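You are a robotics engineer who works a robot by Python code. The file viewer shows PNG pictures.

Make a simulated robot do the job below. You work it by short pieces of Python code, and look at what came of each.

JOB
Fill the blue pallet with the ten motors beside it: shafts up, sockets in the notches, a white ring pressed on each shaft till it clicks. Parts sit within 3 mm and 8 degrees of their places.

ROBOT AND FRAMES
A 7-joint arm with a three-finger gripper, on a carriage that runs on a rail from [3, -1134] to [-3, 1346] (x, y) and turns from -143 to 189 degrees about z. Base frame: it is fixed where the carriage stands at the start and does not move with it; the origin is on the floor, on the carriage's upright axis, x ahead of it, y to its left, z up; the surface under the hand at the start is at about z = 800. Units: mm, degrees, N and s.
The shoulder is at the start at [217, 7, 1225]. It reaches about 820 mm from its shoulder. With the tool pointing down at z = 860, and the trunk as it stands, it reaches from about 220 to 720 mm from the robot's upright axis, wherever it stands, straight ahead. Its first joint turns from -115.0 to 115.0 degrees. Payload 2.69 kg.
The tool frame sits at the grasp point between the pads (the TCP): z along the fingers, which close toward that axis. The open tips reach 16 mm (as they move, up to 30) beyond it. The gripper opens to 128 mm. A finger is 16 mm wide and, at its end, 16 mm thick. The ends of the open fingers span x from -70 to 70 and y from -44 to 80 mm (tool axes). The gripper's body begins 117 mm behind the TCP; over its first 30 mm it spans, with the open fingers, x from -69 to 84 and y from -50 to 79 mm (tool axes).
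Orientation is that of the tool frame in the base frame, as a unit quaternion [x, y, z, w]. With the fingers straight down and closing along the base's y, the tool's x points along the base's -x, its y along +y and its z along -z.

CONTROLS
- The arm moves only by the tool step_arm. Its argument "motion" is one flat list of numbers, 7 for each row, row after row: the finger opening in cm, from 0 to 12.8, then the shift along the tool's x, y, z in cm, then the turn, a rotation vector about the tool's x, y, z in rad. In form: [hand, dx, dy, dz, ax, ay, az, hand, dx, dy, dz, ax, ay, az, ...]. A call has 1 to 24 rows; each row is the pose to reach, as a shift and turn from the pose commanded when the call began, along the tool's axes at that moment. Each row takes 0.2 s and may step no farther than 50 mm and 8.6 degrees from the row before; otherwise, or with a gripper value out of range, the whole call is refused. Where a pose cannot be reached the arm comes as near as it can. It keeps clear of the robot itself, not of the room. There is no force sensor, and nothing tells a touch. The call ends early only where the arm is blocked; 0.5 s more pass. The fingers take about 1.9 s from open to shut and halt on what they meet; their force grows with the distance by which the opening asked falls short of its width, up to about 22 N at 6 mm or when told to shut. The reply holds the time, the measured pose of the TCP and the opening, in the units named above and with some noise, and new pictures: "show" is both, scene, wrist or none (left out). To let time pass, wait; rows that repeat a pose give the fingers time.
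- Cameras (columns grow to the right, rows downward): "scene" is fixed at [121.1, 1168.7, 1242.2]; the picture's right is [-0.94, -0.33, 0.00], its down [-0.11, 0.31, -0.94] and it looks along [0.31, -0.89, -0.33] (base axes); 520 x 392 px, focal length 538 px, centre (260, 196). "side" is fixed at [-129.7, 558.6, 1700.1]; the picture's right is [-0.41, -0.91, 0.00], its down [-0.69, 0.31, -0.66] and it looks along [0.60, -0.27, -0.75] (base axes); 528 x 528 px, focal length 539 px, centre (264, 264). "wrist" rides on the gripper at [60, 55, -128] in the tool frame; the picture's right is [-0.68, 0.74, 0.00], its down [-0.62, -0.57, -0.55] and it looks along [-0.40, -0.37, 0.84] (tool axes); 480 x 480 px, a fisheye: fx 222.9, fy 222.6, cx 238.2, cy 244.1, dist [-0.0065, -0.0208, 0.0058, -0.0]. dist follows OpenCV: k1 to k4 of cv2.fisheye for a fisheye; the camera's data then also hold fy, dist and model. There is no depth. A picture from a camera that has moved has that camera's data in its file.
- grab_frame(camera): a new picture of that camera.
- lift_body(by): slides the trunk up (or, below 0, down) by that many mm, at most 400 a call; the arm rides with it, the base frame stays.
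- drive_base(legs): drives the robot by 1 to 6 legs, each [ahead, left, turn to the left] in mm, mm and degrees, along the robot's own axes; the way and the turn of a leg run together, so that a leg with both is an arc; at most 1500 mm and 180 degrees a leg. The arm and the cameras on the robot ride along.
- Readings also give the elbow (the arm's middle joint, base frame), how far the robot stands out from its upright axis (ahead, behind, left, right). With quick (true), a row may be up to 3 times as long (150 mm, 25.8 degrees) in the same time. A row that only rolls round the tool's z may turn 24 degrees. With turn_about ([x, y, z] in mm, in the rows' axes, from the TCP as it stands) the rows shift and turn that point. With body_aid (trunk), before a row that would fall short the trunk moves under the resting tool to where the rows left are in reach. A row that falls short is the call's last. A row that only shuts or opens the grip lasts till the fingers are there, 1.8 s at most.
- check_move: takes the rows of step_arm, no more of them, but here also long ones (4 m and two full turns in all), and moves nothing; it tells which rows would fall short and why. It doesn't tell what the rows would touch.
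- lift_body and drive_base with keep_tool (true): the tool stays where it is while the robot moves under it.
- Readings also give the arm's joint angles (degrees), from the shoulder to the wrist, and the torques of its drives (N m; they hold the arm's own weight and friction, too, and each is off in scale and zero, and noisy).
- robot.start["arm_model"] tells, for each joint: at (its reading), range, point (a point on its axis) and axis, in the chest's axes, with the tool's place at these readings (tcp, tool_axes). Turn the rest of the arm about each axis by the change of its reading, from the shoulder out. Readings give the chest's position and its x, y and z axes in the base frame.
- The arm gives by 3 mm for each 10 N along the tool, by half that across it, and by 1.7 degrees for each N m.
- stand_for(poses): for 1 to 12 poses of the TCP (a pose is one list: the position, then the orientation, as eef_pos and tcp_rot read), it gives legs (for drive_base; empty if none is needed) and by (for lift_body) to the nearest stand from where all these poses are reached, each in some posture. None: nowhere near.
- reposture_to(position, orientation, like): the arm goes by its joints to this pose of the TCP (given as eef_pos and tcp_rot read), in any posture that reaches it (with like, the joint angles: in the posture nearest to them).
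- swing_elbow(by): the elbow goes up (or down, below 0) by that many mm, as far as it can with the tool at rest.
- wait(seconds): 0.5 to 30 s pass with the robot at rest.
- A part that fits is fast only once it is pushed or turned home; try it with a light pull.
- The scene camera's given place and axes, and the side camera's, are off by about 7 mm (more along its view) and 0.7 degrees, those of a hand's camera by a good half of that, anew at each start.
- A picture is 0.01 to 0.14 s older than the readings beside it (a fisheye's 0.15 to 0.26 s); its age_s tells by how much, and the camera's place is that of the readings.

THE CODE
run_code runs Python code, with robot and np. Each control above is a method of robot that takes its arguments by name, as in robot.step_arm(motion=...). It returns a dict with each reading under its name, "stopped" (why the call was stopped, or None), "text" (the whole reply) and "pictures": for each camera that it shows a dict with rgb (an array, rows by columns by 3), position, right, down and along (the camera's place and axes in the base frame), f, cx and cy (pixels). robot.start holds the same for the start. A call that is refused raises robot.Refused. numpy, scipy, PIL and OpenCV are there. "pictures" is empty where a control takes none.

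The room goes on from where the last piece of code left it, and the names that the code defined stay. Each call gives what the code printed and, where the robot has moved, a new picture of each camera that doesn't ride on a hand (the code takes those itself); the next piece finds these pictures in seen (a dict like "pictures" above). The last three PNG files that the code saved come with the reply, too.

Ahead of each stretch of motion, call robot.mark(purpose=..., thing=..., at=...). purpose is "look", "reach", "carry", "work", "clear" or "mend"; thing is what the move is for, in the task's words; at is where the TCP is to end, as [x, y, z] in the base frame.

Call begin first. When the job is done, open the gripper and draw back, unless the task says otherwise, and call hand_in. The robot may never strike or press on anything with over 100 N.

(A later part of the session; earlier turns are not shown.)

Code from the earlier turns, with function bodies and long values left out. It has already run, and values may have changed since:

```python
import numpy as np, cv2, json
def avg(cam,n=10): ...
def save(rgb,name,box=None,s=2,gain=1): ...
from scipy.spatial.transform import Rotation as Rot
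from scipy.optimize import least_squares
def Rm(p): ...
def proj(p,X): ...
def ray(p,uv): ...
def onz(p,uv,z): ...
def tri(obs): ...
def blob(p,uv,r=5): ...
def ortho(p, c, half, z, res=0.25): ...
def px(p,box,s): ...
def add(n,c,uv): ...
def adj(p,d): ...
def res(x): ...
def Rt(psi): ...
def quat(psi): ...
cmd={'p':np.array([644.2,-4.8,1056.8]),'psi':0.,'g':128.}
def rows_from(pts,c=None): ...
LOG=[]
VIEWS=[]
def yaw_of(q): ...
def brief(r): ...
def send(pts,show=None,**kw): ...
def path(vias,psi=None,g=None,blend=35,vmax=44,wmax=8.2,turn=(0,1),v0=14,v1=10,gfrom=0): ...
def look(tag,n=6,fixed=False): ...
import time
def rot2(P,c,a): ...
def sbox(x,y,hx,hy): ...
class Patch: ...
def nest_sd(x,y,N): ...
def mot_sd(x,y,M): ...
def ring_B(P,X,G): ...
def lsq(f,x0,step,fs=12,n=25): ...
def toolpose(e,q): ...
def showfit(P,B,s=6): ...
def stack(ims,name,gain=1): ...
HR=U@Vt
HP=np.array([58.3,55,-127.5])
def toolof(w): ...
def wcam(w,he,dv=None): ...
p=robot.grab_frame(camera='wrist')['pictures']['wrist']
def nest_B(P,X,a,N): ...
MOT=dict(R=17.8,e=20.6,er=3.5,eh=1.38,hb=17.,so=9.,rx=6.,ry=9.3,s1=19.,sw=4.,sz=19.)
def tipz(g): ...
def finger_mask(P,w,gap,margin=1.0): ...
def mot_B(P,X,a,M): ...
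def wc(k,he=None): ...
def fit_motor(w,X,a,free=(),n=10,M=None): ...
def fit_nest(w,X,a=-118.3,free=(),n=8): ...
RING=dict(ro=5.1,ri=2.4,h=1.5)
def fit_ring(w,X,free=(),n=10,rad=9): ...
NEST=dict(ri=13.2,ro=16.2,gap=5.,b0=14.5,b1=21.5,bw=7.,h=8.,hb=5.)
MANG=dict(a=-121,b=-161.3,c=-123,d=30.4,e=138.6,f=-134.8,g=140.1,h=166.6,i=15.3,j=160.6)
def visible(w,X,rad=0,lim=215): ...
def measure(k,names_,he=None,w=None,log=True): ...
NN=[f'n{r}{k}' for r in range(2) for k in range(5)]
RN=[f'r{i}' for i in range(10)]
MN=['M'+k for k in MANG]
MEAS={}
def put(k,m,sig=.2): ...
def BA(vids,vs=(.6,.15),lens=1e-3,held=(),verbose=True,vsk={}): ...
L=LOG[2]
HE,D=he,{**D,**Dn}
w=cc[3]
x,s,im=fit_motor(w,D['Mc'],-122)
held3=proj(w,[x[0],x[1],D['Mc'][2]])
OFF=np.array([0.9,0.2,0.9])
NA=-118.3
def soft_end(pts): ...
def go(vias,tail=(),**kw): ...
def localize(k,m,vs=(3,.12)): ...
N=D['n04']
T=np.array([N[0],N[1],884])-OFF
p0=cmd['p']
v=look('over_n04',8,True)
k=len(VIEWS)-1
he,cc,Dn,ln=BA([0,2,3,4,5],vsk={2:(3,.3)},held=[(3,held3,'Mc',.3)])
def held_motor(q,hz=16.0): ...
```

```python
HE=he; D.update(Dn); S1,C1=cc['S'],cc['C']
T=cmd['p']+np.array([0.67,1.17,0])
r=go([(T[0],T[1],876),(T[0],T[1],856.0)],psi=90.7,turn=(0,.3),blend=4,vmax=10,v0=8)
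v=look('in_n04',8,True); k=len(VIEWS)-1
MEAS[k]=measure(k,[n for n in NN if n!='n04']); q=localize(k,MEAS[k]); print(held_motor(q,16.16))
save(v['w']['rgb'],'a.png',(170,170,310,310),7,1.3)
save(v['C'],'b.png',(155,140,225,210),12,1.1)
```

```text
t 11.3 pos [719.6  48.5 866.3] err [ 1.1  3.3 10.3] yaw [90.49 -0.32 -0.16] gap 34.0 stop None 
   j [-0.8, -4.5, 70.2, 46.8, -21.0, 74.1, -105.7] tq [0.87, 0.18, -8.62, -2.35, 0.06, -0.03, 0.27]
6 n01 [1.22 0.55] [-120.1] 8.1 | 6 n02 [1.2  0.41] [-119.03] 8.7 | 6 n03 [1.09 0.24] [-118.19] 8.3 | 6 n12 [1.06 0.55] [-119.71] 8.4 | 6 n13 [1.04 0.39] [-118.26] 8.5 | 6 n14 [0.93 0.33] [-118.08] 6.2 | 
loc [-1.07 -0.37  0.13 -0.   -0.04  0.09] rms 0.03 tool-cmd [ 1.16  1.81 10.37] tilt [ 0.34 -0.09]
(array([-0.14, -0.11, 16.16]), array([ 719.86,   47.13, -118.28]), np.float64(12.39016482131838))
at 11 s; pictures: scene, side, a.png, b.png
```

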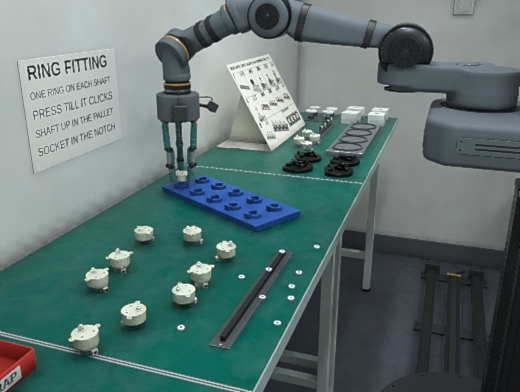

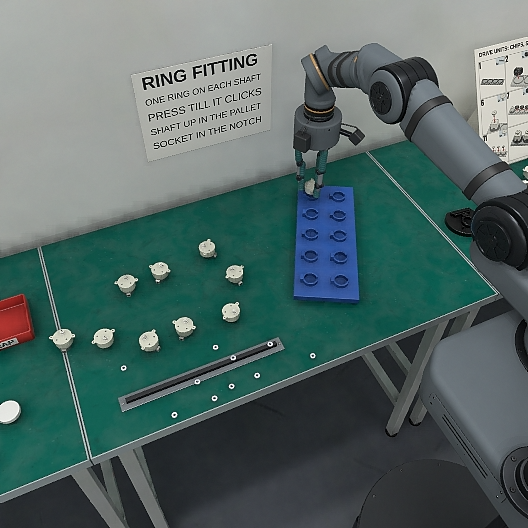

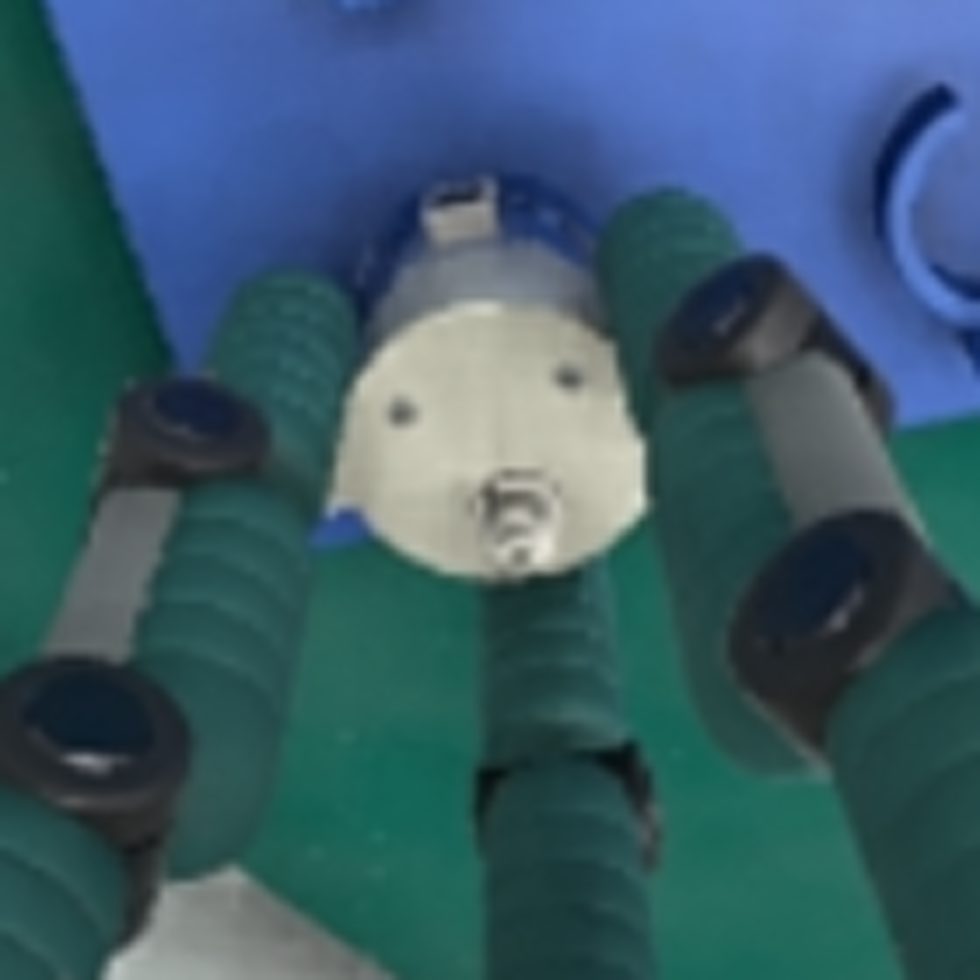

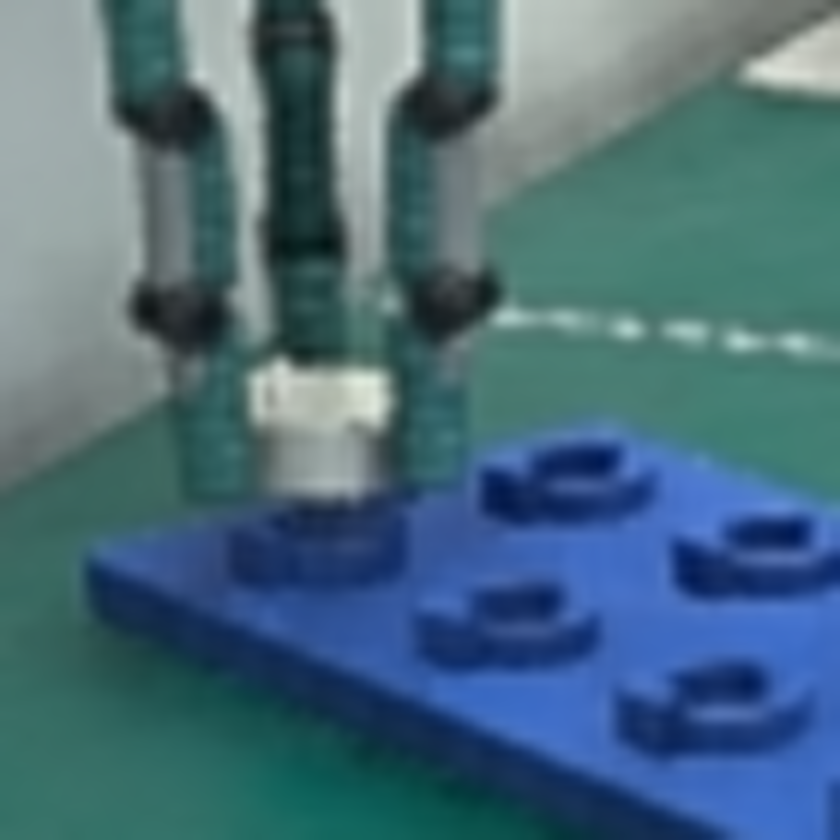

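```python
AM=robot.start['arm_model']
def fk(j,chest):
    R=np.eye(3); t=np.zeros(3)
    for i in range(7):
        Ri=Rot.from_rotvec(np.array(AM['axis'][i])*np.radians(j[i]-AM['at'][i])).as_matrix(); c=np.array(AM['point'][i])
        t=t+R@(c-Ri@c); R=R@Ri
    return R@np.array(AM['tcp'])+t+chest,R
print(r['text'])
for L in LOG:
    e,R=fk(L['j'],np.array([-0.7,0,1153.8])); print(L['time'],'fk-cmd',e-L['cmd'],'read-cmd',L['e']-L['cmd'],'tilt',-R[:2,2]*57.3)
for v in VIEWS: print(v['tag'],toolof(v['w'])[0]-v['cmd'],toolof(v['w'])[1][:2,2]*57.3)
```

```text
time: 11.3
eef_pos: [719.6, 48.5, 866.3]
tcp_rot: [0.71, -0.704, 0.003, -0.001]
finger_gap: 34.0
joint angles: [-0.8, -4.5, 70.2, 46.8, -21.0, 74.1, -105.7]
joint torques: [0.87, 0.18, -8.62, -2.35, 0.06, -0.03, 0.27]
elbow: [497.7, 29.4, 1218.8]
joints allow a turn about the tool's z of: [290.0, -60.0]
trunk travel left (down, up): [-772.0, 218.0]
robot x, y, heading: [2.6, 0.5, -0.0]
stands out: [770.0, 219.0, 1556.0, 1345.0]
chest position: [-2.7, -0.3, 1155.8]
chest axes: [[1.0, 0.0, 0.0021], [0.0, 1.0, 0.0], [-0.0021, 0.0, 1.0]]
1.6 fk-cmd [0.46 0.88 0.25] read-cmd [0.8 0.5 1.6] tilt [ 0.09 -0.06]
4.6 fk-cmd [ 0.11  1.13 -0.31] read-cmd [0.9 0.4 0.9] tilt [0.01 0.1 ]
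5.1 fk-cmd [0.5  0.59 0.02] read-cmd [0.9 0.1 1.3] tilt [0.06 0.18]
7.4 fk-cmd [-0.44  1.25  0.3 ] read-cmd [0.3 1.8 1.5] tilt [-0.02  0.14]
10.2 fk-cmd [ 0.48  0.33 -1.18] read-cmd [ 0.28 -0.24  0.7 ] tilt [ 0.03 -0.15]
11.3 fk-cmd [2.04 2.45 7.52] read-cmd [ 1.11  3.29 10.3 ] tilt [ 0.14 -0.27]
start [ 0.2  -0.35  0.74] [ 0.06 -0.19]
lowered [0.75 1.47 1.07] [ 0.11 -0.06]
hover_c [1.8  0.47 0.77] [0.07 0.3 ]
grip_c [0.39 0.48 1.03] [-0.01  0.25]
hover_c2 [1.78 0.22 1.17] [0.09 0.39]
over_n04 [1.81 0.62 0.68] [ 0.08 -0.09]
in_n04 [ 2.24  2.09 10.19] [ 0.3  -0.09]
at 11 s; pictures: none, as the robot has not moved
```

```python
robot.mark(purpose='mend',thing='motor',at=[719.3,44.9,857.])
p0=cmd['p'].copy()
r=send([(p0[0],p0[1],864,90.7,28),(p0[0],p0[1]-.8,868,90.7,28),(p0[0],p0[1]-1,868.5,90.7,28),(p0[0],p0[1]-1,868.5,90.7,28)])
v=look('above_n04',8); k=len(VIEWS)-1
MEAS[k]=measure(k,[n for n in NN if n!='n04'],log=False); q=localize(k,MEAS[k]); print(held_motor(q,16.16))
r=robot.wait(seconds=0.5); brief(r)
v=look('above_n04b',8,True); k=len(VIEWS)-1
MEAS[k]=measure(k,[n for n in NN if n!='n04'],log=False); q=localize(k,MEAS[k]); print(held_motor(q,16.16))
save(v['w']['rgb'],'a.png',(170,170,310,310),7,1.5)
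```

```text
t 12.3 pos [718.8  44.8 869.4] err [0.3 0.6 0.9] yaw [90.49  0.16 -0.16] gap 34.0 stop None 
   j [-0.4, -4.6, 69.2, 48.1, -20.7, 73.9, -106.0] tq [0.46, 0.03, -18.87, -6.53, 0.13, 0.24, 0.18]
loc [-0.49  3.13  1.19 -1.04 -0.09  0.02] rms 0.74 tool-cmd [-0.82  1.47  1.78] tilt [ 0.09 -1.  ]
(array([-0.21, -0.15, 16.16]), array([ 717.85,   45.6 , -118.13]), np.float64(13.179711320263698))
t 12.8 pos [718.8  45.  869.4] err [0.3 0.8 0.9] yaw [90.57  0.16 -0.16] gap 34.0 stop None 
   j [-0.4, -4.6, 69.2, 48.1, -20.8, 74.0, -106.1] tq [0.85, 0.21, -18.89, -6.35, 0.25, 0.12, 0.24]
loc [ 0.22  4.72  3.41 -1.67 -0.02 -0.02] rms 0.81 tool-cmd [-0.19  1.68  3.12] tilt [ 0.   -1.64]
(array([-0.  , -0.13, 16.16]), array([ 718.43,   45.43, -117.93]), np.float64(13.501190647499495))
at 13 s; pictures: scene, side, a.png
```

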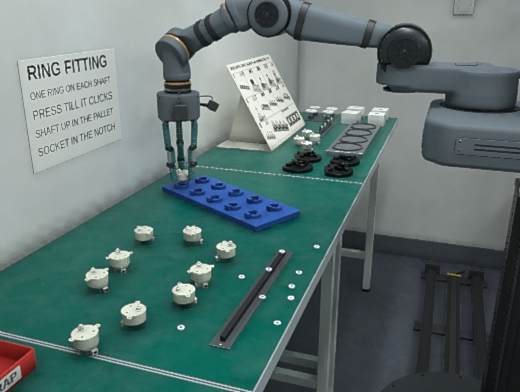

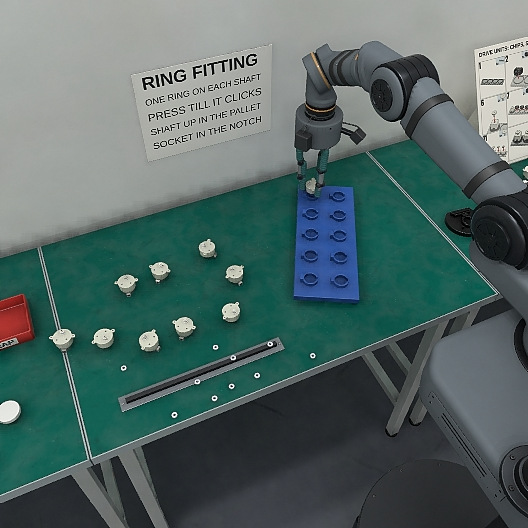

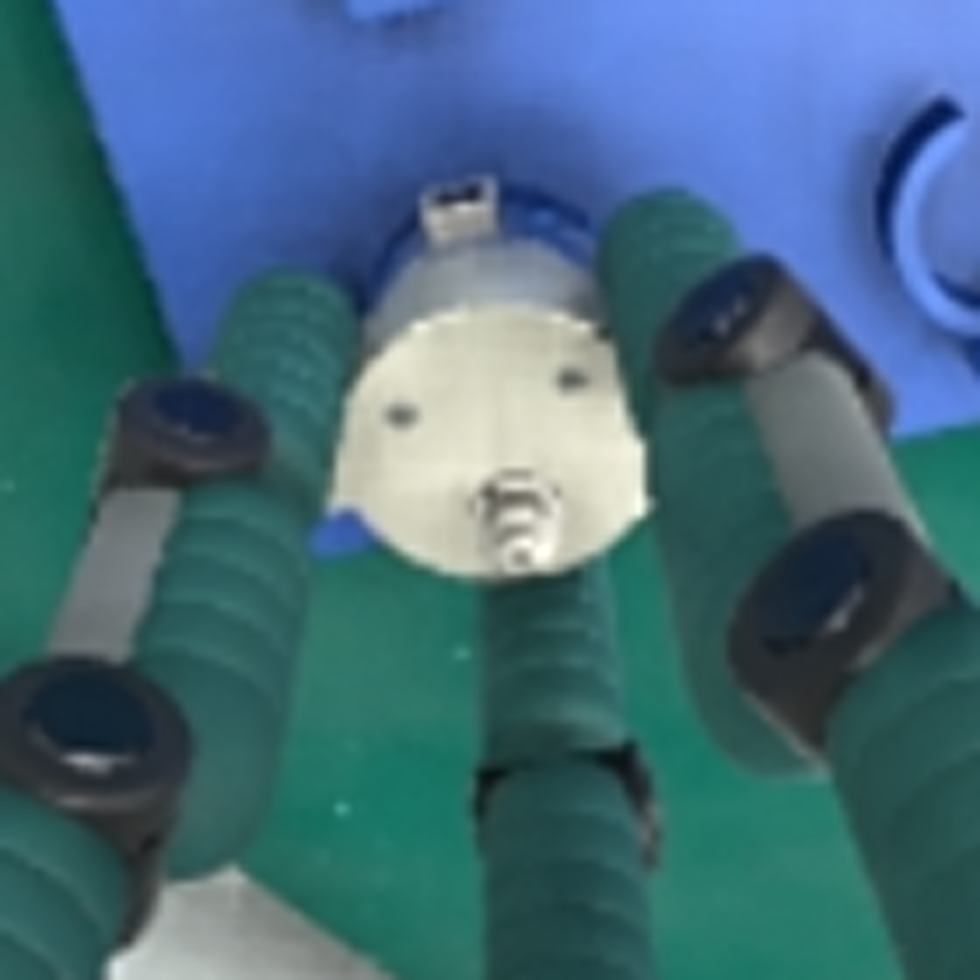

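```python
for k in (7,8):
    print(toolof(VIEWS[k]['w'])[0]-VIEWS[k]['cmd'],toolof(VIEWS[k]['w'])[1][:2,2]*57.3)
    for n,(uv,x,s) in MEAS[k].items(): print(k,n,x[:2]-D[n][:2],x[2],s,uv)
save(VIEWS[8]['w']['rgb'],'a.png',None,2.5,1.2)
```

```text
[-0.52  0.66  1.64] [-0.    0.04]
7 n01 [-3.48  3.63] -120.43269038885776 8.709412148283475 [423.81 183.67]
7 n02 [-0.04  0.8 ] -115.15709312248535 16.825164968723058 [375.34 190.25]
7 n03 [0.55 0.89] -115.18312731112466 15.653598076645928 [312.38 201.92]
7 n12 [ 0.04 -0.07] -110.71128600464232 15.458165218114997 [371.72 122.73]
7 n13 [ 0.85 -0.28] -109.50879155965123 13.966308550587273 [301.04 129.08]
7 n14 [-1.09  0.8 ] -118.07906616437734 6.668117501080697 [221.58 145.15]
[-0.48  0.77  1.52] [-0.02  0.03]
8 n01 [-3.06  2.85] -120.18017869279288 7.936686120157211 [423.47 183.35]
8 n02 [0.15 0.37] -112.91117009036081 16.20543376466561 [375.07 190.03]
8 n03 [-1.37  1.56] -118.74685443755358 8.385949353390421 [314.47 201.19]
8 n12 [ 0.55 -0.6 ] -110.50726680717294 15.215963657961524 [371.12 122.48]
8 n13 [ 1.08 -0.7 ] -109.37083977783638 13.897964097336104 [300.52 128.76]
8 n14 [-1.11  0.5 ] -117.59845467068102 6.605755406234628 [221.3  144.77]
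at 13 s; pictures: a.png
```

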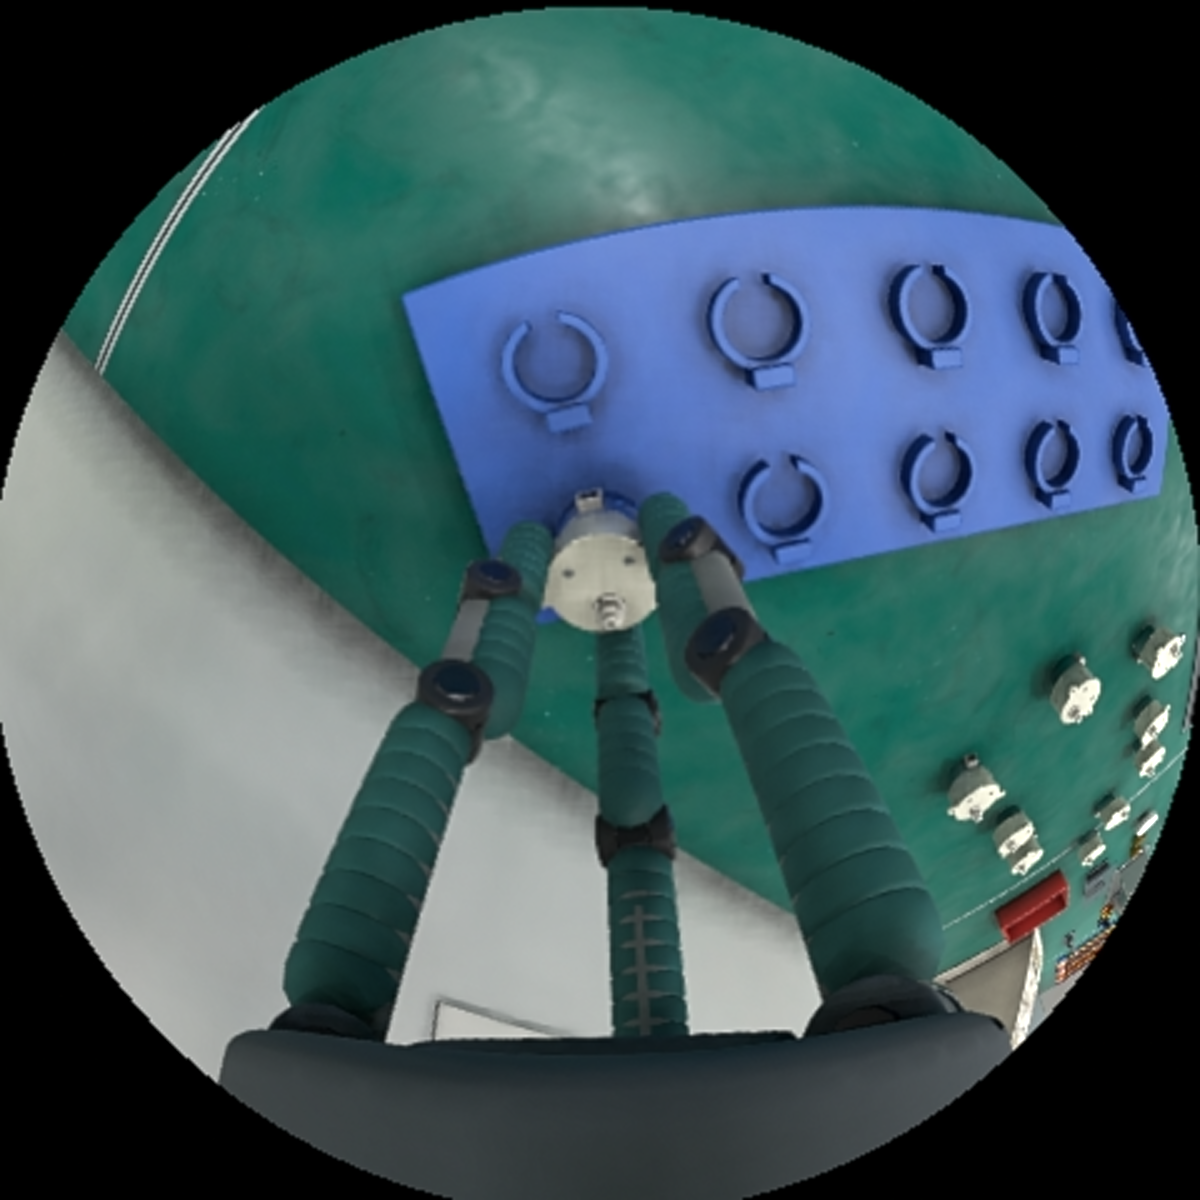

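```python
def cmdcam(k,off=None):
    v=VIEWS[k]; e=v['cmd']+(OFF if off is None else off); R=Rt(v['psi']); q=dict(v['w'])
    q['position']=e+R@HP; q['right'],q['down'],q['along']=HR@R.T; q=wcam(q,HE); q['tool']=(e,R); q['gap']=v['gap']; return q
def shift(w,d):
    q=adj(w,d); e,R=w['tool']; dR=Rot.from_rotvec(np.radians(d[3:])).as_matrix(); q['tool']=(q['position']+dR@(e-w['position']),dR@R); return q
def coarse(w,n,rng=4.5,st=1.5):
    X=D[n]; P=Patch(w,X,{'n':26,'M':28,'Q':28,'r':13}[n[0]],ss=1 if n[0]!='r' else 2,zr=(0,-8)); P.zmin=X[2]-9; P.mask&=~finger_mask(P,w,w['gap']); best=[]
    for dx in np.arange(-rng,rng+.1,st):
        for dy in np.arange(-rng,rng+.1,st):
            Y=X+[dx,dy,0]; B=nest_B(P,Y,NA,NEST) if n[0]=='n' else ring_B(P,Y,RING) if n[0]=='r' else mot_B(P,Y,MANG[n[1:]],MOT)
            best.append((np.abs(P.solve(B)).mean(),dx,dy))
    return np.array(min(best)[1:])
def measure(k,names_,he=None,w=None,log=False):
    w=w or wc(k,he); out={}
    for n in names_:
        X=D[n]; t='M' if n[0]=='Q' else n[0]
        if not visible(w,X,{'r':6,'n':8,'M':5}[t],{'r':222,'n':208,'M':208}[t]): continue
        if np.linalg.norm(X-w['position'])>{'r':340,'n':330,'M':330}[t]: continue
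        try:
            if t=='r': x,s,im=fit_ring(w,X)
            elif t=='n': x,s,im=fit_nest(w,X,NA)
            else: x,s,im=fit_motor(w,X,MANG[n[1:]])
        except Exception as ex: print(n,ex); continue
        out[n]=(proj(w,[x[0],x[1],X[2]]),x,s)
        if log: print(n,x[:2]-X[:2],x[2:],round(s,1),end=' | ')
    if log: print()
    return out
def localize(w0,m,vs=(1.5,.15),cmdp=None,log=True):
    ns=list(m); X=np.array([D[n] for n in ns]); uv=np.array([m[n][0] for n in ns])
    def f(x):
        q=shift(w0,x); return np.r_[((proj(q,X)-uv)/.12).ravel(),(q['tool'][0]-w0['tool'][0])/vs[0],x[3:]/vs[1]]
    s=least_squares(f,np.zeros(6),loss='cauchy',f_scale=2); q=shift(w0,s.x); q['rms']=(proj(q,X)-uv).std()
    if log: print('loc n',len(ns),'rms',q['rms'].round(2),'tool',q['tool'][0],'tool-cmd',q['tool'][0]-cmdp,'rot',s.x[3:])
    return q
def locate(k,names_,off=None,log=False):
    w0=cmdcam(k,off); vis=[n for n in names_ if visible(w0,D[n],8,200)]; vis.sort(key=lambda n:np.linalg.norm(D[n]-w0['position']))
    d=np.mean([coarse(w0,n) for n in vis[:2]],0); w=shift(w0,np.r_[-d,0,0,0,0])
    m=measure(k,names_,w=w); q=localize(w0,m,log=False)
    m=measure(k,names_,w=q,log=log); q=localize(w0,m,cmdp=VIEWS[k]['cmd']); MEAS[k]=m; VIEWS[k]['q_']=q; return q
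t0=time.time()
for k in (5,7,8):
    q=locate(k,[n for n in NN if n!='n04'],log=True); print(held_motor(q,16.16))
print(D['n04'],time.time()-t0)
```

```text
n01 [ 0.01 -0.04] [-120.15] 7.9 | n02 [-0.    0.03] [-118.87] 8.7 | n03 [ 0.01 -0.03] [-118.51] 8.2 | n12 [0.01 0.02] [-119.25] 8.2 | n13 [0.05 0.02] [-118.31] 8.3 | n14 [-0.05 -0.01] [-117.31] 6.9 | 
loc n 6 rms 0.03 tool [718.77  43.78 884.72] tool-cmd [ 0.95 -0.25  1.62] rot [-0.02 -0.02  0.1 ]
(array([ 0.19,  0.22, 16.16]), array([ 718.56,   43.58, -117.56]), np.float64(12.957663567691014))
n01 [-0.15  0.08] [-119.92] 8.7 | n02 [-0.09  0.04] [-119.19] 8.6 | n03 [ 0.01 -0.01] [-118.17] 8.5 | n12 [-0.12  0.01] [-119.58] 8.5 | n13 [-0.03 -0.04] [-118.49] 9.0 | n14 [ 0.02 -0.04] [-118.14] 6.6 | 
loc n 6 rms 0.02 tool [719.35  44.4  867.15] tool-cmd [ 0.86  0.19 -1.35] rot [-0.03 -0.11 -0.03]
(array([-0.24, -0.18, 16.16]), array([ 719.56,   44.63, -118.54]), np.float64(12.763783123483607))
n01 [-0.09  0.03] [-119.88] 8.2 | n02 [-0.08  0.05] [-118.99] 8.6 | n03 [ 0.01 -0.02] [-118.37] 8.6 | n12 [-0.08  0.03] [-119.83] 8.4 | n13 [-0.02 -0.05] [-118.39] 9.0 | n14 [ 0.03 -0.02] [-117.7] 6.6 | 
loc n 6 rms 0.02 tool [719.29  44.75 867.77] tool-cmd [ 0.8   0.54 -0.73] rot [-0.03 -0.1  -0.01]
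(array([-0.19, -0.17, 16.16]), array([ 719.49,   44.93, -118.42]), np.float64(12.732991729207217))
[719.26  44.85 822.51] 22.231959104537964
at 13 s; pictures: none, as the robot has not moved
```

```python
def gam(a,g=.55): return 255*(np.clip(a,0,255)/255)**g
def crop(p,X,h=16,s=10,rgb=None,g=.55):
    u,v=np.round(proj(p,X)).astype(int); a=np.asarray(p['rgb'] if rgb is None else rgb,np.float32); a=np.pad(a,((h,h),(h,h),(0,0)))[v:v+2*h,u:u+2*h]
    return np.ascontiguousarray(gam(cv2.resize(a,None,fx=s,fy=s,interpolation=cv2.INTER_CUBIC),g)),(lambda Y:(proj(p,Y)-[u-h,v-h]+.5)*s)
def circ(im,f,c,r,col=(255,0,0),a0=0,a1=360):
    a=np.radians(np.arange(a0,a1,10)); 
    for u,v in f(np.stack([c[0]+r*np.cos(a),c[1]+r*np.sin(a),np.full(len(a),c[2])],1)): cv2.circle(im,(int(u),int(v)),1,col,-1)
rows=[]
for ks in ['jifh','egdb']:
    ims=[]
    for k in ks:
        X=D['M'+k]; im,f=crop(C1,X-[0,0,14],19,9); ims.append(im)
    rows.append(np.concatenate(ims,1))
stack(rows,'a.png')
ims=[]
for k in (3,5,8):
    q=cmdcam(k); im,f=crop(q,q['tool'][0]-[0,0,30],30,8,g=.6); ims.append(im)
stack([np.concatenate(ims,1)],'b.png')
ims=[]
for k in (5,8):
    im,f=crop(C1,VIEWS[k]['cmd']-[0,0,35],18,16,rgb=VIEWS[k]['C'],g=.7); ims.append(im)
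stack([np.concatenate(ims,1)],'c.png')
```

```text
at 13 s; pictures: a.png, b.png, c.png
```

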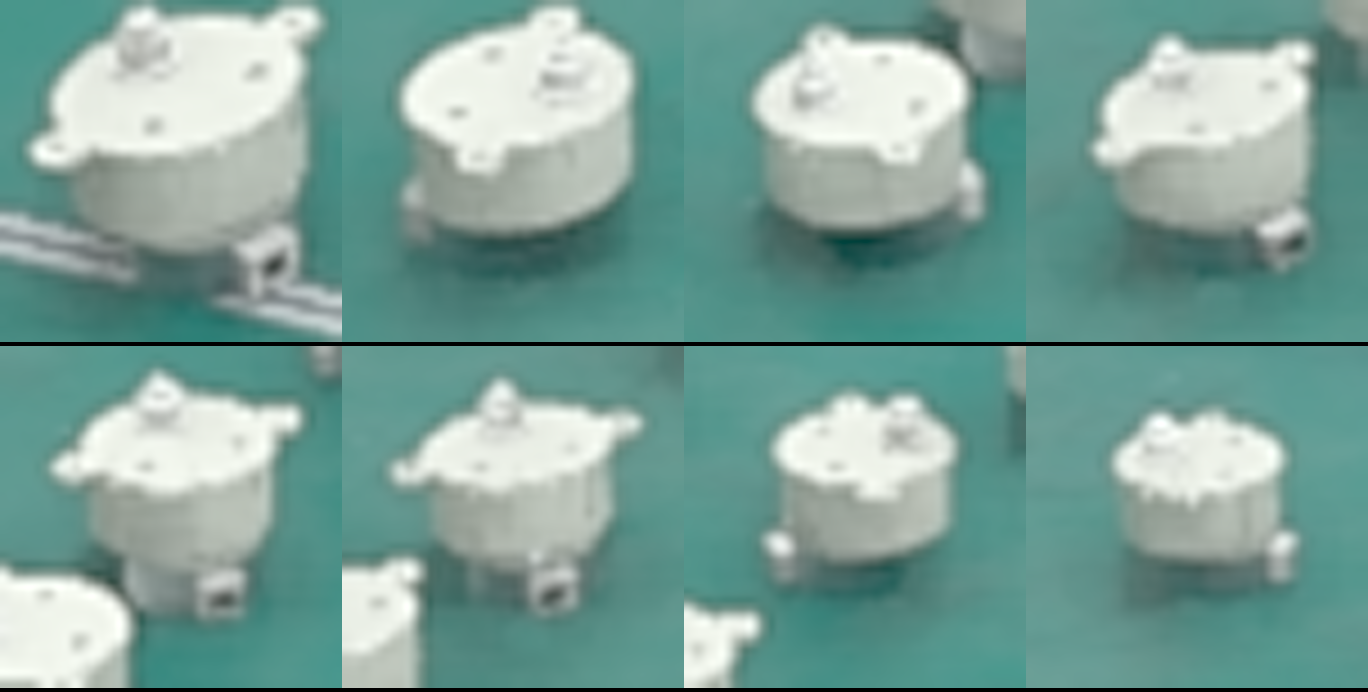

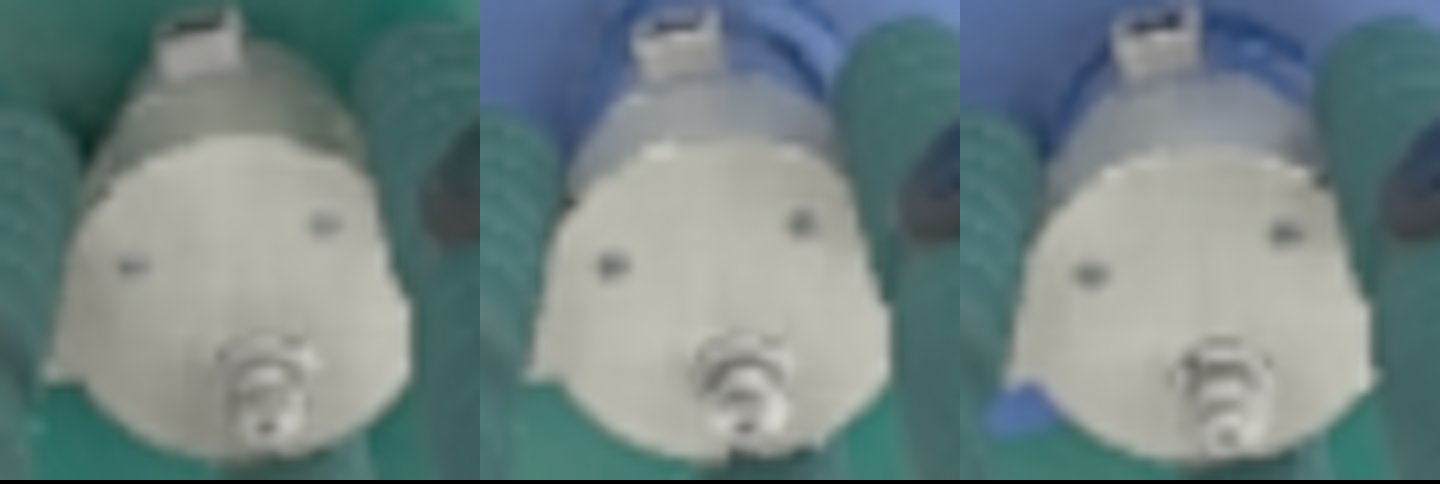

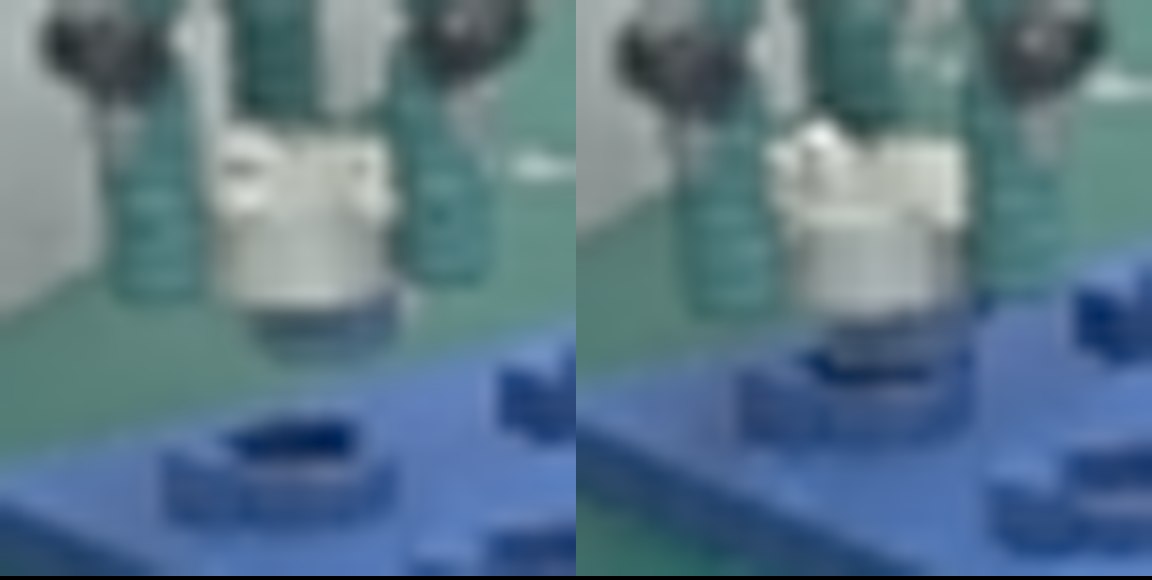

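```python
MOT.update(cd=4.,cr=12.3,H=27.4)
def mot_B(P,X,a,M):
    x,y=rot2(P.at(X[2]),X,a); top=P.cov(mot_sd(x,y,M)); hole=P.cov(np.hypot(x,np.abs(y)-M['e'])-M['eh'])
    sil=P.cov(np.min([np.hypot(*rot2(P.at(z),X,a))-M['R'] for z in np.linspace(X[2]-M['hb'],X[2],7)],0))
    xs,ys=rot2(P.at(X[2]-M['sz']),X,a); sk=P.cov(sbox(xs-M['s1']+5,ys,5,M['sw']))
    L=[rot2(P.at(z),X,a) for z in np.linspace(X[2]-M['H'],X[2]-M['hb'],5)]
    can=P.cov(np.min([np.hypot(u-M['cd'],v)-M['cr'] for u,v in L],0)); sk2=P.cov(np.min([sbox(u-M['s1']+5,v,5,M['sw']) for u,v in L[:4]],0))
    side=np.clip(sil-top,0,1); rest=1-np.maximum(sil,top); sk2=sk2*(1-sk)*rest; sk=sk*rest; can=can*np.clip(rest-sk-sk2,0,1); one=np.ones(P.xx.shape)
    ao=np.clip(rest-sk-sk2-can,0,1)*np.exp(-np.maximum(np.hypot(*L[0])-12,0)/8)
    sh=P.cov(np.min([np.hypot(*(np.array(rot2(P.at(z),X,a))+np.array([M['so'],0])[:,None,None]))-3.5 for z in np.linspace(X[2],X[2]+5,3)],0))
    riv=P.cov(np.hypot(x-M['rx'],np.abs(y)-M['ry'])-1.3)
    return [one,P.xx,P.yy]+[P.dn(b) for b in (top,top*x/17,top*y/17,hole,side,side*x/17,side*y/17,sk,sk2,can,ao,sh,riv)]
def fit_motor(w,X,a,free=(),n=10,M=None):
    M=M or MOT; P=Patch(w,X,26,zr=(0,-20))
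    if 'gap' in w: P.zmin=X[2]-4; P.mask&=~finger_mask(P,w,w['gap'])
    f=lambda x:P.solve(mot_B(P,(x[0],x[1],X[2]),x[2],{**M,**dict(zip(free,x[3:]))}))
    s=lsq(f,[X[0],X[1],a]+[M[k] for k in free],[.15,.15,.5]+[.15]*len(free),n=n,fs=10)
    return s.x,s.fun.std(),showfit(P,mot_B(P,(s.x[0],s.x[1],X[2]),s.x[2],{**M,**dict(zip(free,s.x[3:]))}))
outs=[]
for k,n,X,a in [(3,'c',np.array([453.6,275,D['Mc'][2]]),-122),(4,'c',D['Mc'],-123),(4,'b',D['Mb'],-162)]:
    for fr in (['cd','hb','s1','sw'],['cd','cr','hb','s1','sw']):
        x,s,im=fit_motor(cc[k],X,a,fr,n=15); print(k,n,fr,x,s)
    outs.append(gam(im,.7))
stack(outs,'a.png')
ims=[]
for k in (5,8):
    q=VIEWS[k]['q_']; X=q['tool'][0]-[0,0,16.16]
    im,f=crop(C1,X-[0,0,20],18,16,rgb=VIEWS[k]['C'],g=.7); u=np.array([np.cos(np.radians(NA)),np.sin(np.radians(NA)),0])
    circ(im,f,X,17.8,(255,255,0)); circ(im,f,X-[0,0,15],17.8,(255,255,0),20,210); circ(im,f,X-[0,0,27.4]+4*u,12.3,(255,0,0),20,210); circ(im,f,D['n04'],16.2,(0,255,0)); ims.append(im)
stack([np.concatenate(ims,1)],'c.png')
```

```text
3 c ['cd', 'hb', 's1', 'sw'] [ 453.75  275.02 -122.66    4.13    9.19   20.61    4.18] 9.129354823124626
3 c ['cd', 'cr', 'hb', 's1', 'sw'] [ 453.75  275.02 -122.66    3.84   12.52    9.13   20.61    4.19] 9.125979944538221
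4 c ['cd', 'hb', 's1', 'sw'] [ 454.74  273.17 -123.2     6.85   13.32   20.21    4.1 ] 7.854633326106261
4 c ['cd', 'cr', 'hb', 's1', 'sw'] [ 454.74  273.17 -123.2     6.19   12.09   13.33   20.21    4.11] 7.855915790232094
4 b ['cd', 'hb', 's1', 'sw'] [ 564.47  308.53 -161.33    5.65   17.3    21.21    3.83] 8.966190377065859
4 b ['cd', 'cr', 'hb', 's1', 'sw'] [ 564.47  308.53 -161.32    7.62   10.9    17.33   21.2     3.79] 8.965337948444365
at 13 s; pictures: a.png, c.png
```

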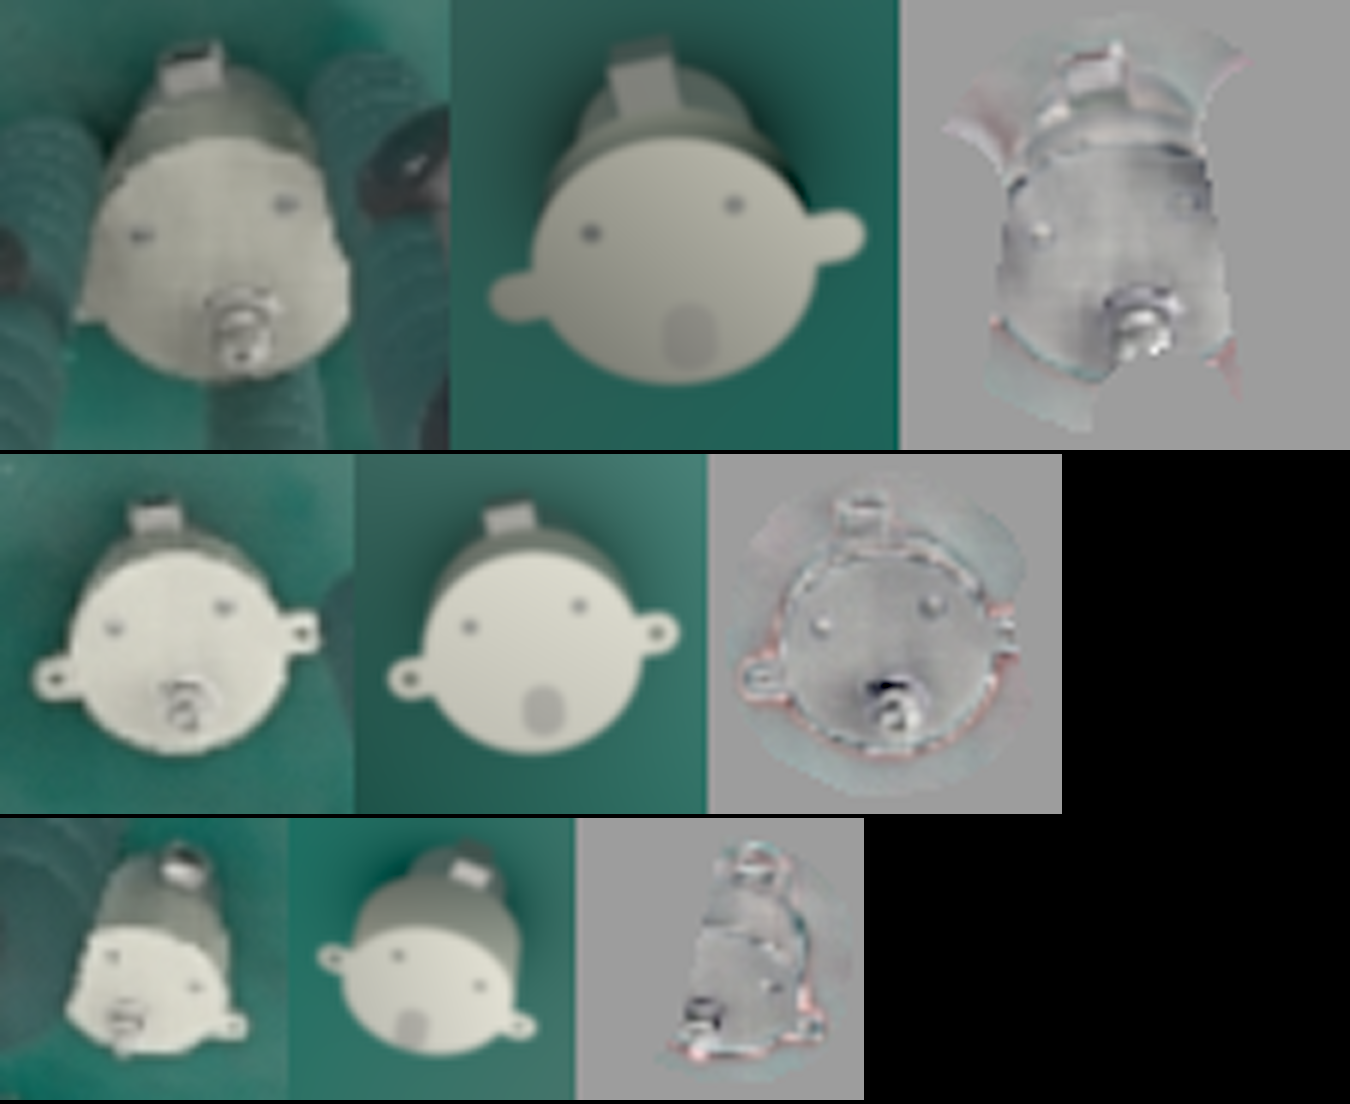

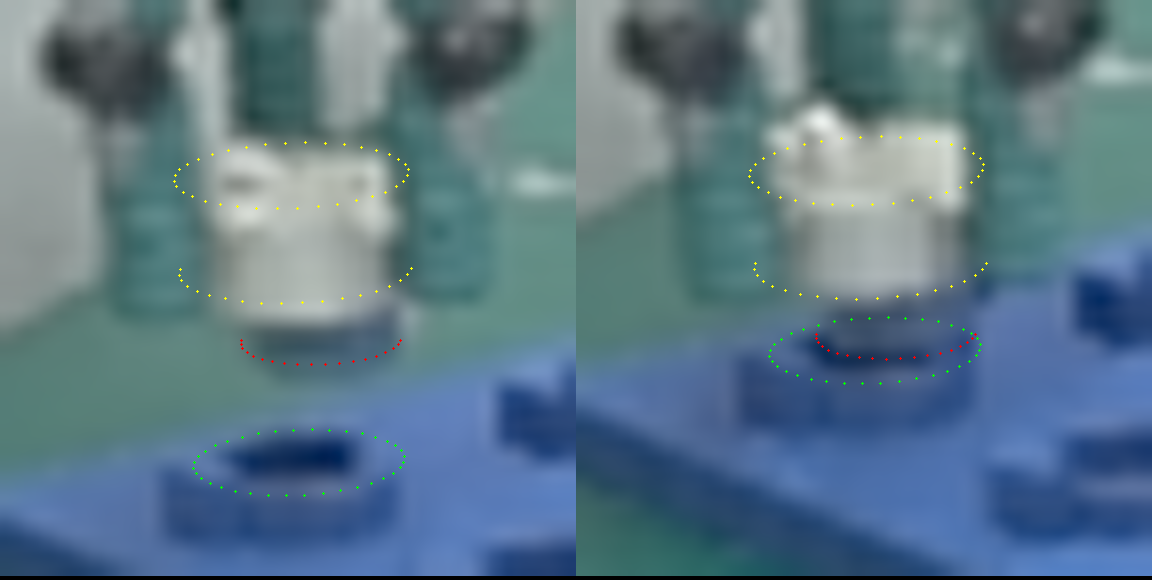

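```python
def rect(p,X,a,z,hx=(-5,28),hy=20,res=.05,rgb=None):
    xs=np.arange(hx[1],hx[0],-res); ys=np.arange(hy,-hy,-res); u=np.array([np.cos(np.radians(a)),np.sin(np.radians(a))]); v=np.array([-u[1],u[0]])
    G=np.asarray(X)[:2]+xs[:,None,None]*u+ys[None,:,None]*v; uv=proj(p,np.concatenate([G,np.full(G.shape[:2]+(1,),z)],-1)).astype(np.float32)
    im=cv2.remap(np.asarray(p['rgb'] if rgb is None else rgb,np.float32),uv[...,0],uv[...,1],cv2.INTER_CUBIC)
    return im,(lambda x,y:(int((hy-y)/res),int((hx[1]-x)/res)))
ims=[]
for q,X,a in [(cc[3],np.array([453.75,275.02,D['Mc'][2]]),-122.66),(cc[4],np.array([564.47,308.53,D['Mc'][2]]),-161.3)]:
    im,f=rect(q,X,a,X[2]-27.4,res=.06); g=np.clip((im[...,0]-.35*im[...,1])*4,0,255); im=np.ascontiguousarray(np.stack([g]*3,-1))
    for d,col in [(4,(255,0,0)),(6,(0,255,0))]:
        for t in np.radians(np.arange(-90,91,6)): cv2.circle(im,f(d+12*np.cos(t),12*np.sin(t)),2,col,-1)
    ims.append(im)
rows=[np.concatenate(ims,1)]; ims=[]
for k in (5,8):
    q=VIEWS[k]['q_']; X=held_motor(q,16.16)[1]; z=q['tool'][0][2]-16.16-27.4
    im,f=rect(q,X,X[2],z,res=.06); im=np.ascontiguousarray(np.clip((im-10)*2.2,0,255))
    for d,col in [(4,(255,0,0)),(6,(0,255,0))]:
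        for t in np.radians(np.arange(-90,91,6)): cv2.circle(im,f(d+12*np.cos(t),12*np.sin(t)),2,col,-1)
    ims.append(im)
stack(rows+[np.concatenate(ims,1)],'a.png')
```

```text
at 13 s; pictures: a.png
```

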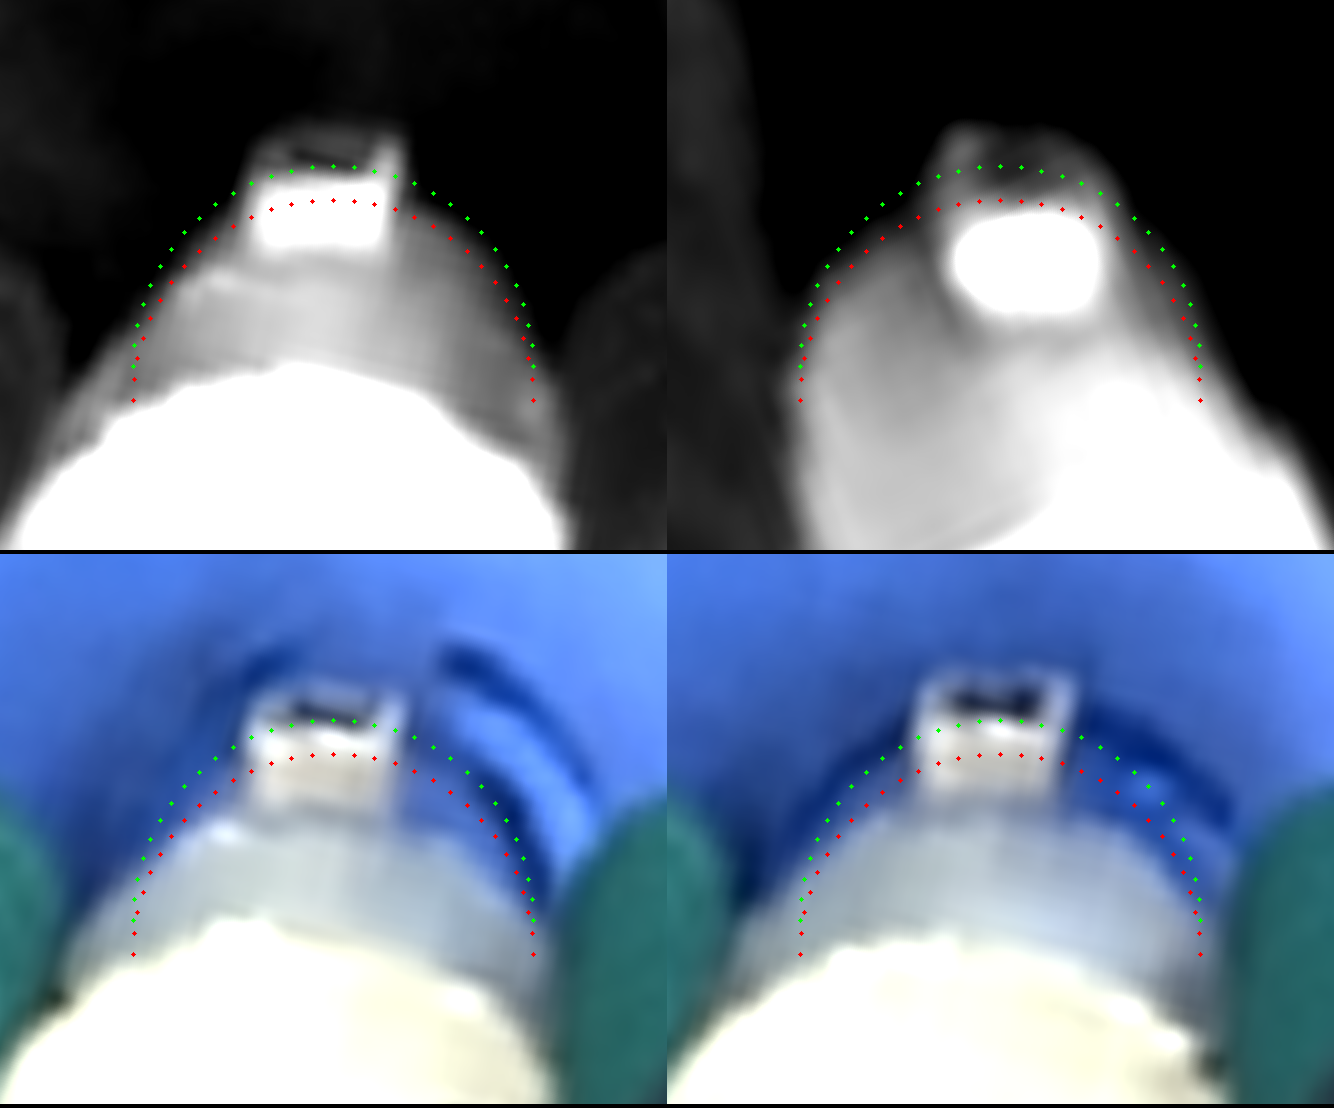

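```python
MOT.update(cd=4.2,cr=12.2,hb=15)
UN=np.array([np.cos(np.radians(NA)),np.sin(np.radians(NA)),0])
robot.mark(purpose='carry',thing='motor',at=[721.3,48.5,857.])
r=send([(720.1,47.8,868.5,90.8,28),(720.3,48.3,867.5,90.8,28),(720.3,48.3,864.5,90.8,28),(720.3,48.3,861,90.8,28),(720.3,48.3,858,90.8,28),(720.3,48.3,856.2,90.8,28),(720.3,48.3,856,90.8,28)])
v=look('in_n04',8,True); k=len(VIEWS)-1
q=locate(k,[n for n in NN if n!='n04'],off=np.array([.9,.2,LOG[-1]['e'][2]-856])); print(held_motor(q,16.16))
save(v['w']['rgb'],'a.png',(170,170,310,310),7,1.3)
save(v['C'],'b.png',(155,140,225,210),12,1.1)
```

```text
t 14.2 pos [721.2  49.5 858.2] err [0.9 1.2 2.2] yaw [90.65 -0.32  0.16] gap 34.0 stop None 
   j [-0.8, -4.6, 71.0, 46.5, -20.4, 73.3, -105.6] tq [1.39, 0.13, -16.79, -5.09, 0.03, 0.35, 0.26]
loc n 6 rms 0.03 tool [721.91  49.22 858.18] tool-cmd [1.61 0.92 2.18] rot [ 0.02 -0.13 -0.03]
(array([-0.33, -0.21, 16.16]), array([ 722.15,   49.56, -118.6 ]), np.float64(10.95442424312214))
at 14 s; pictures: scene, side, a.png, b.png
```

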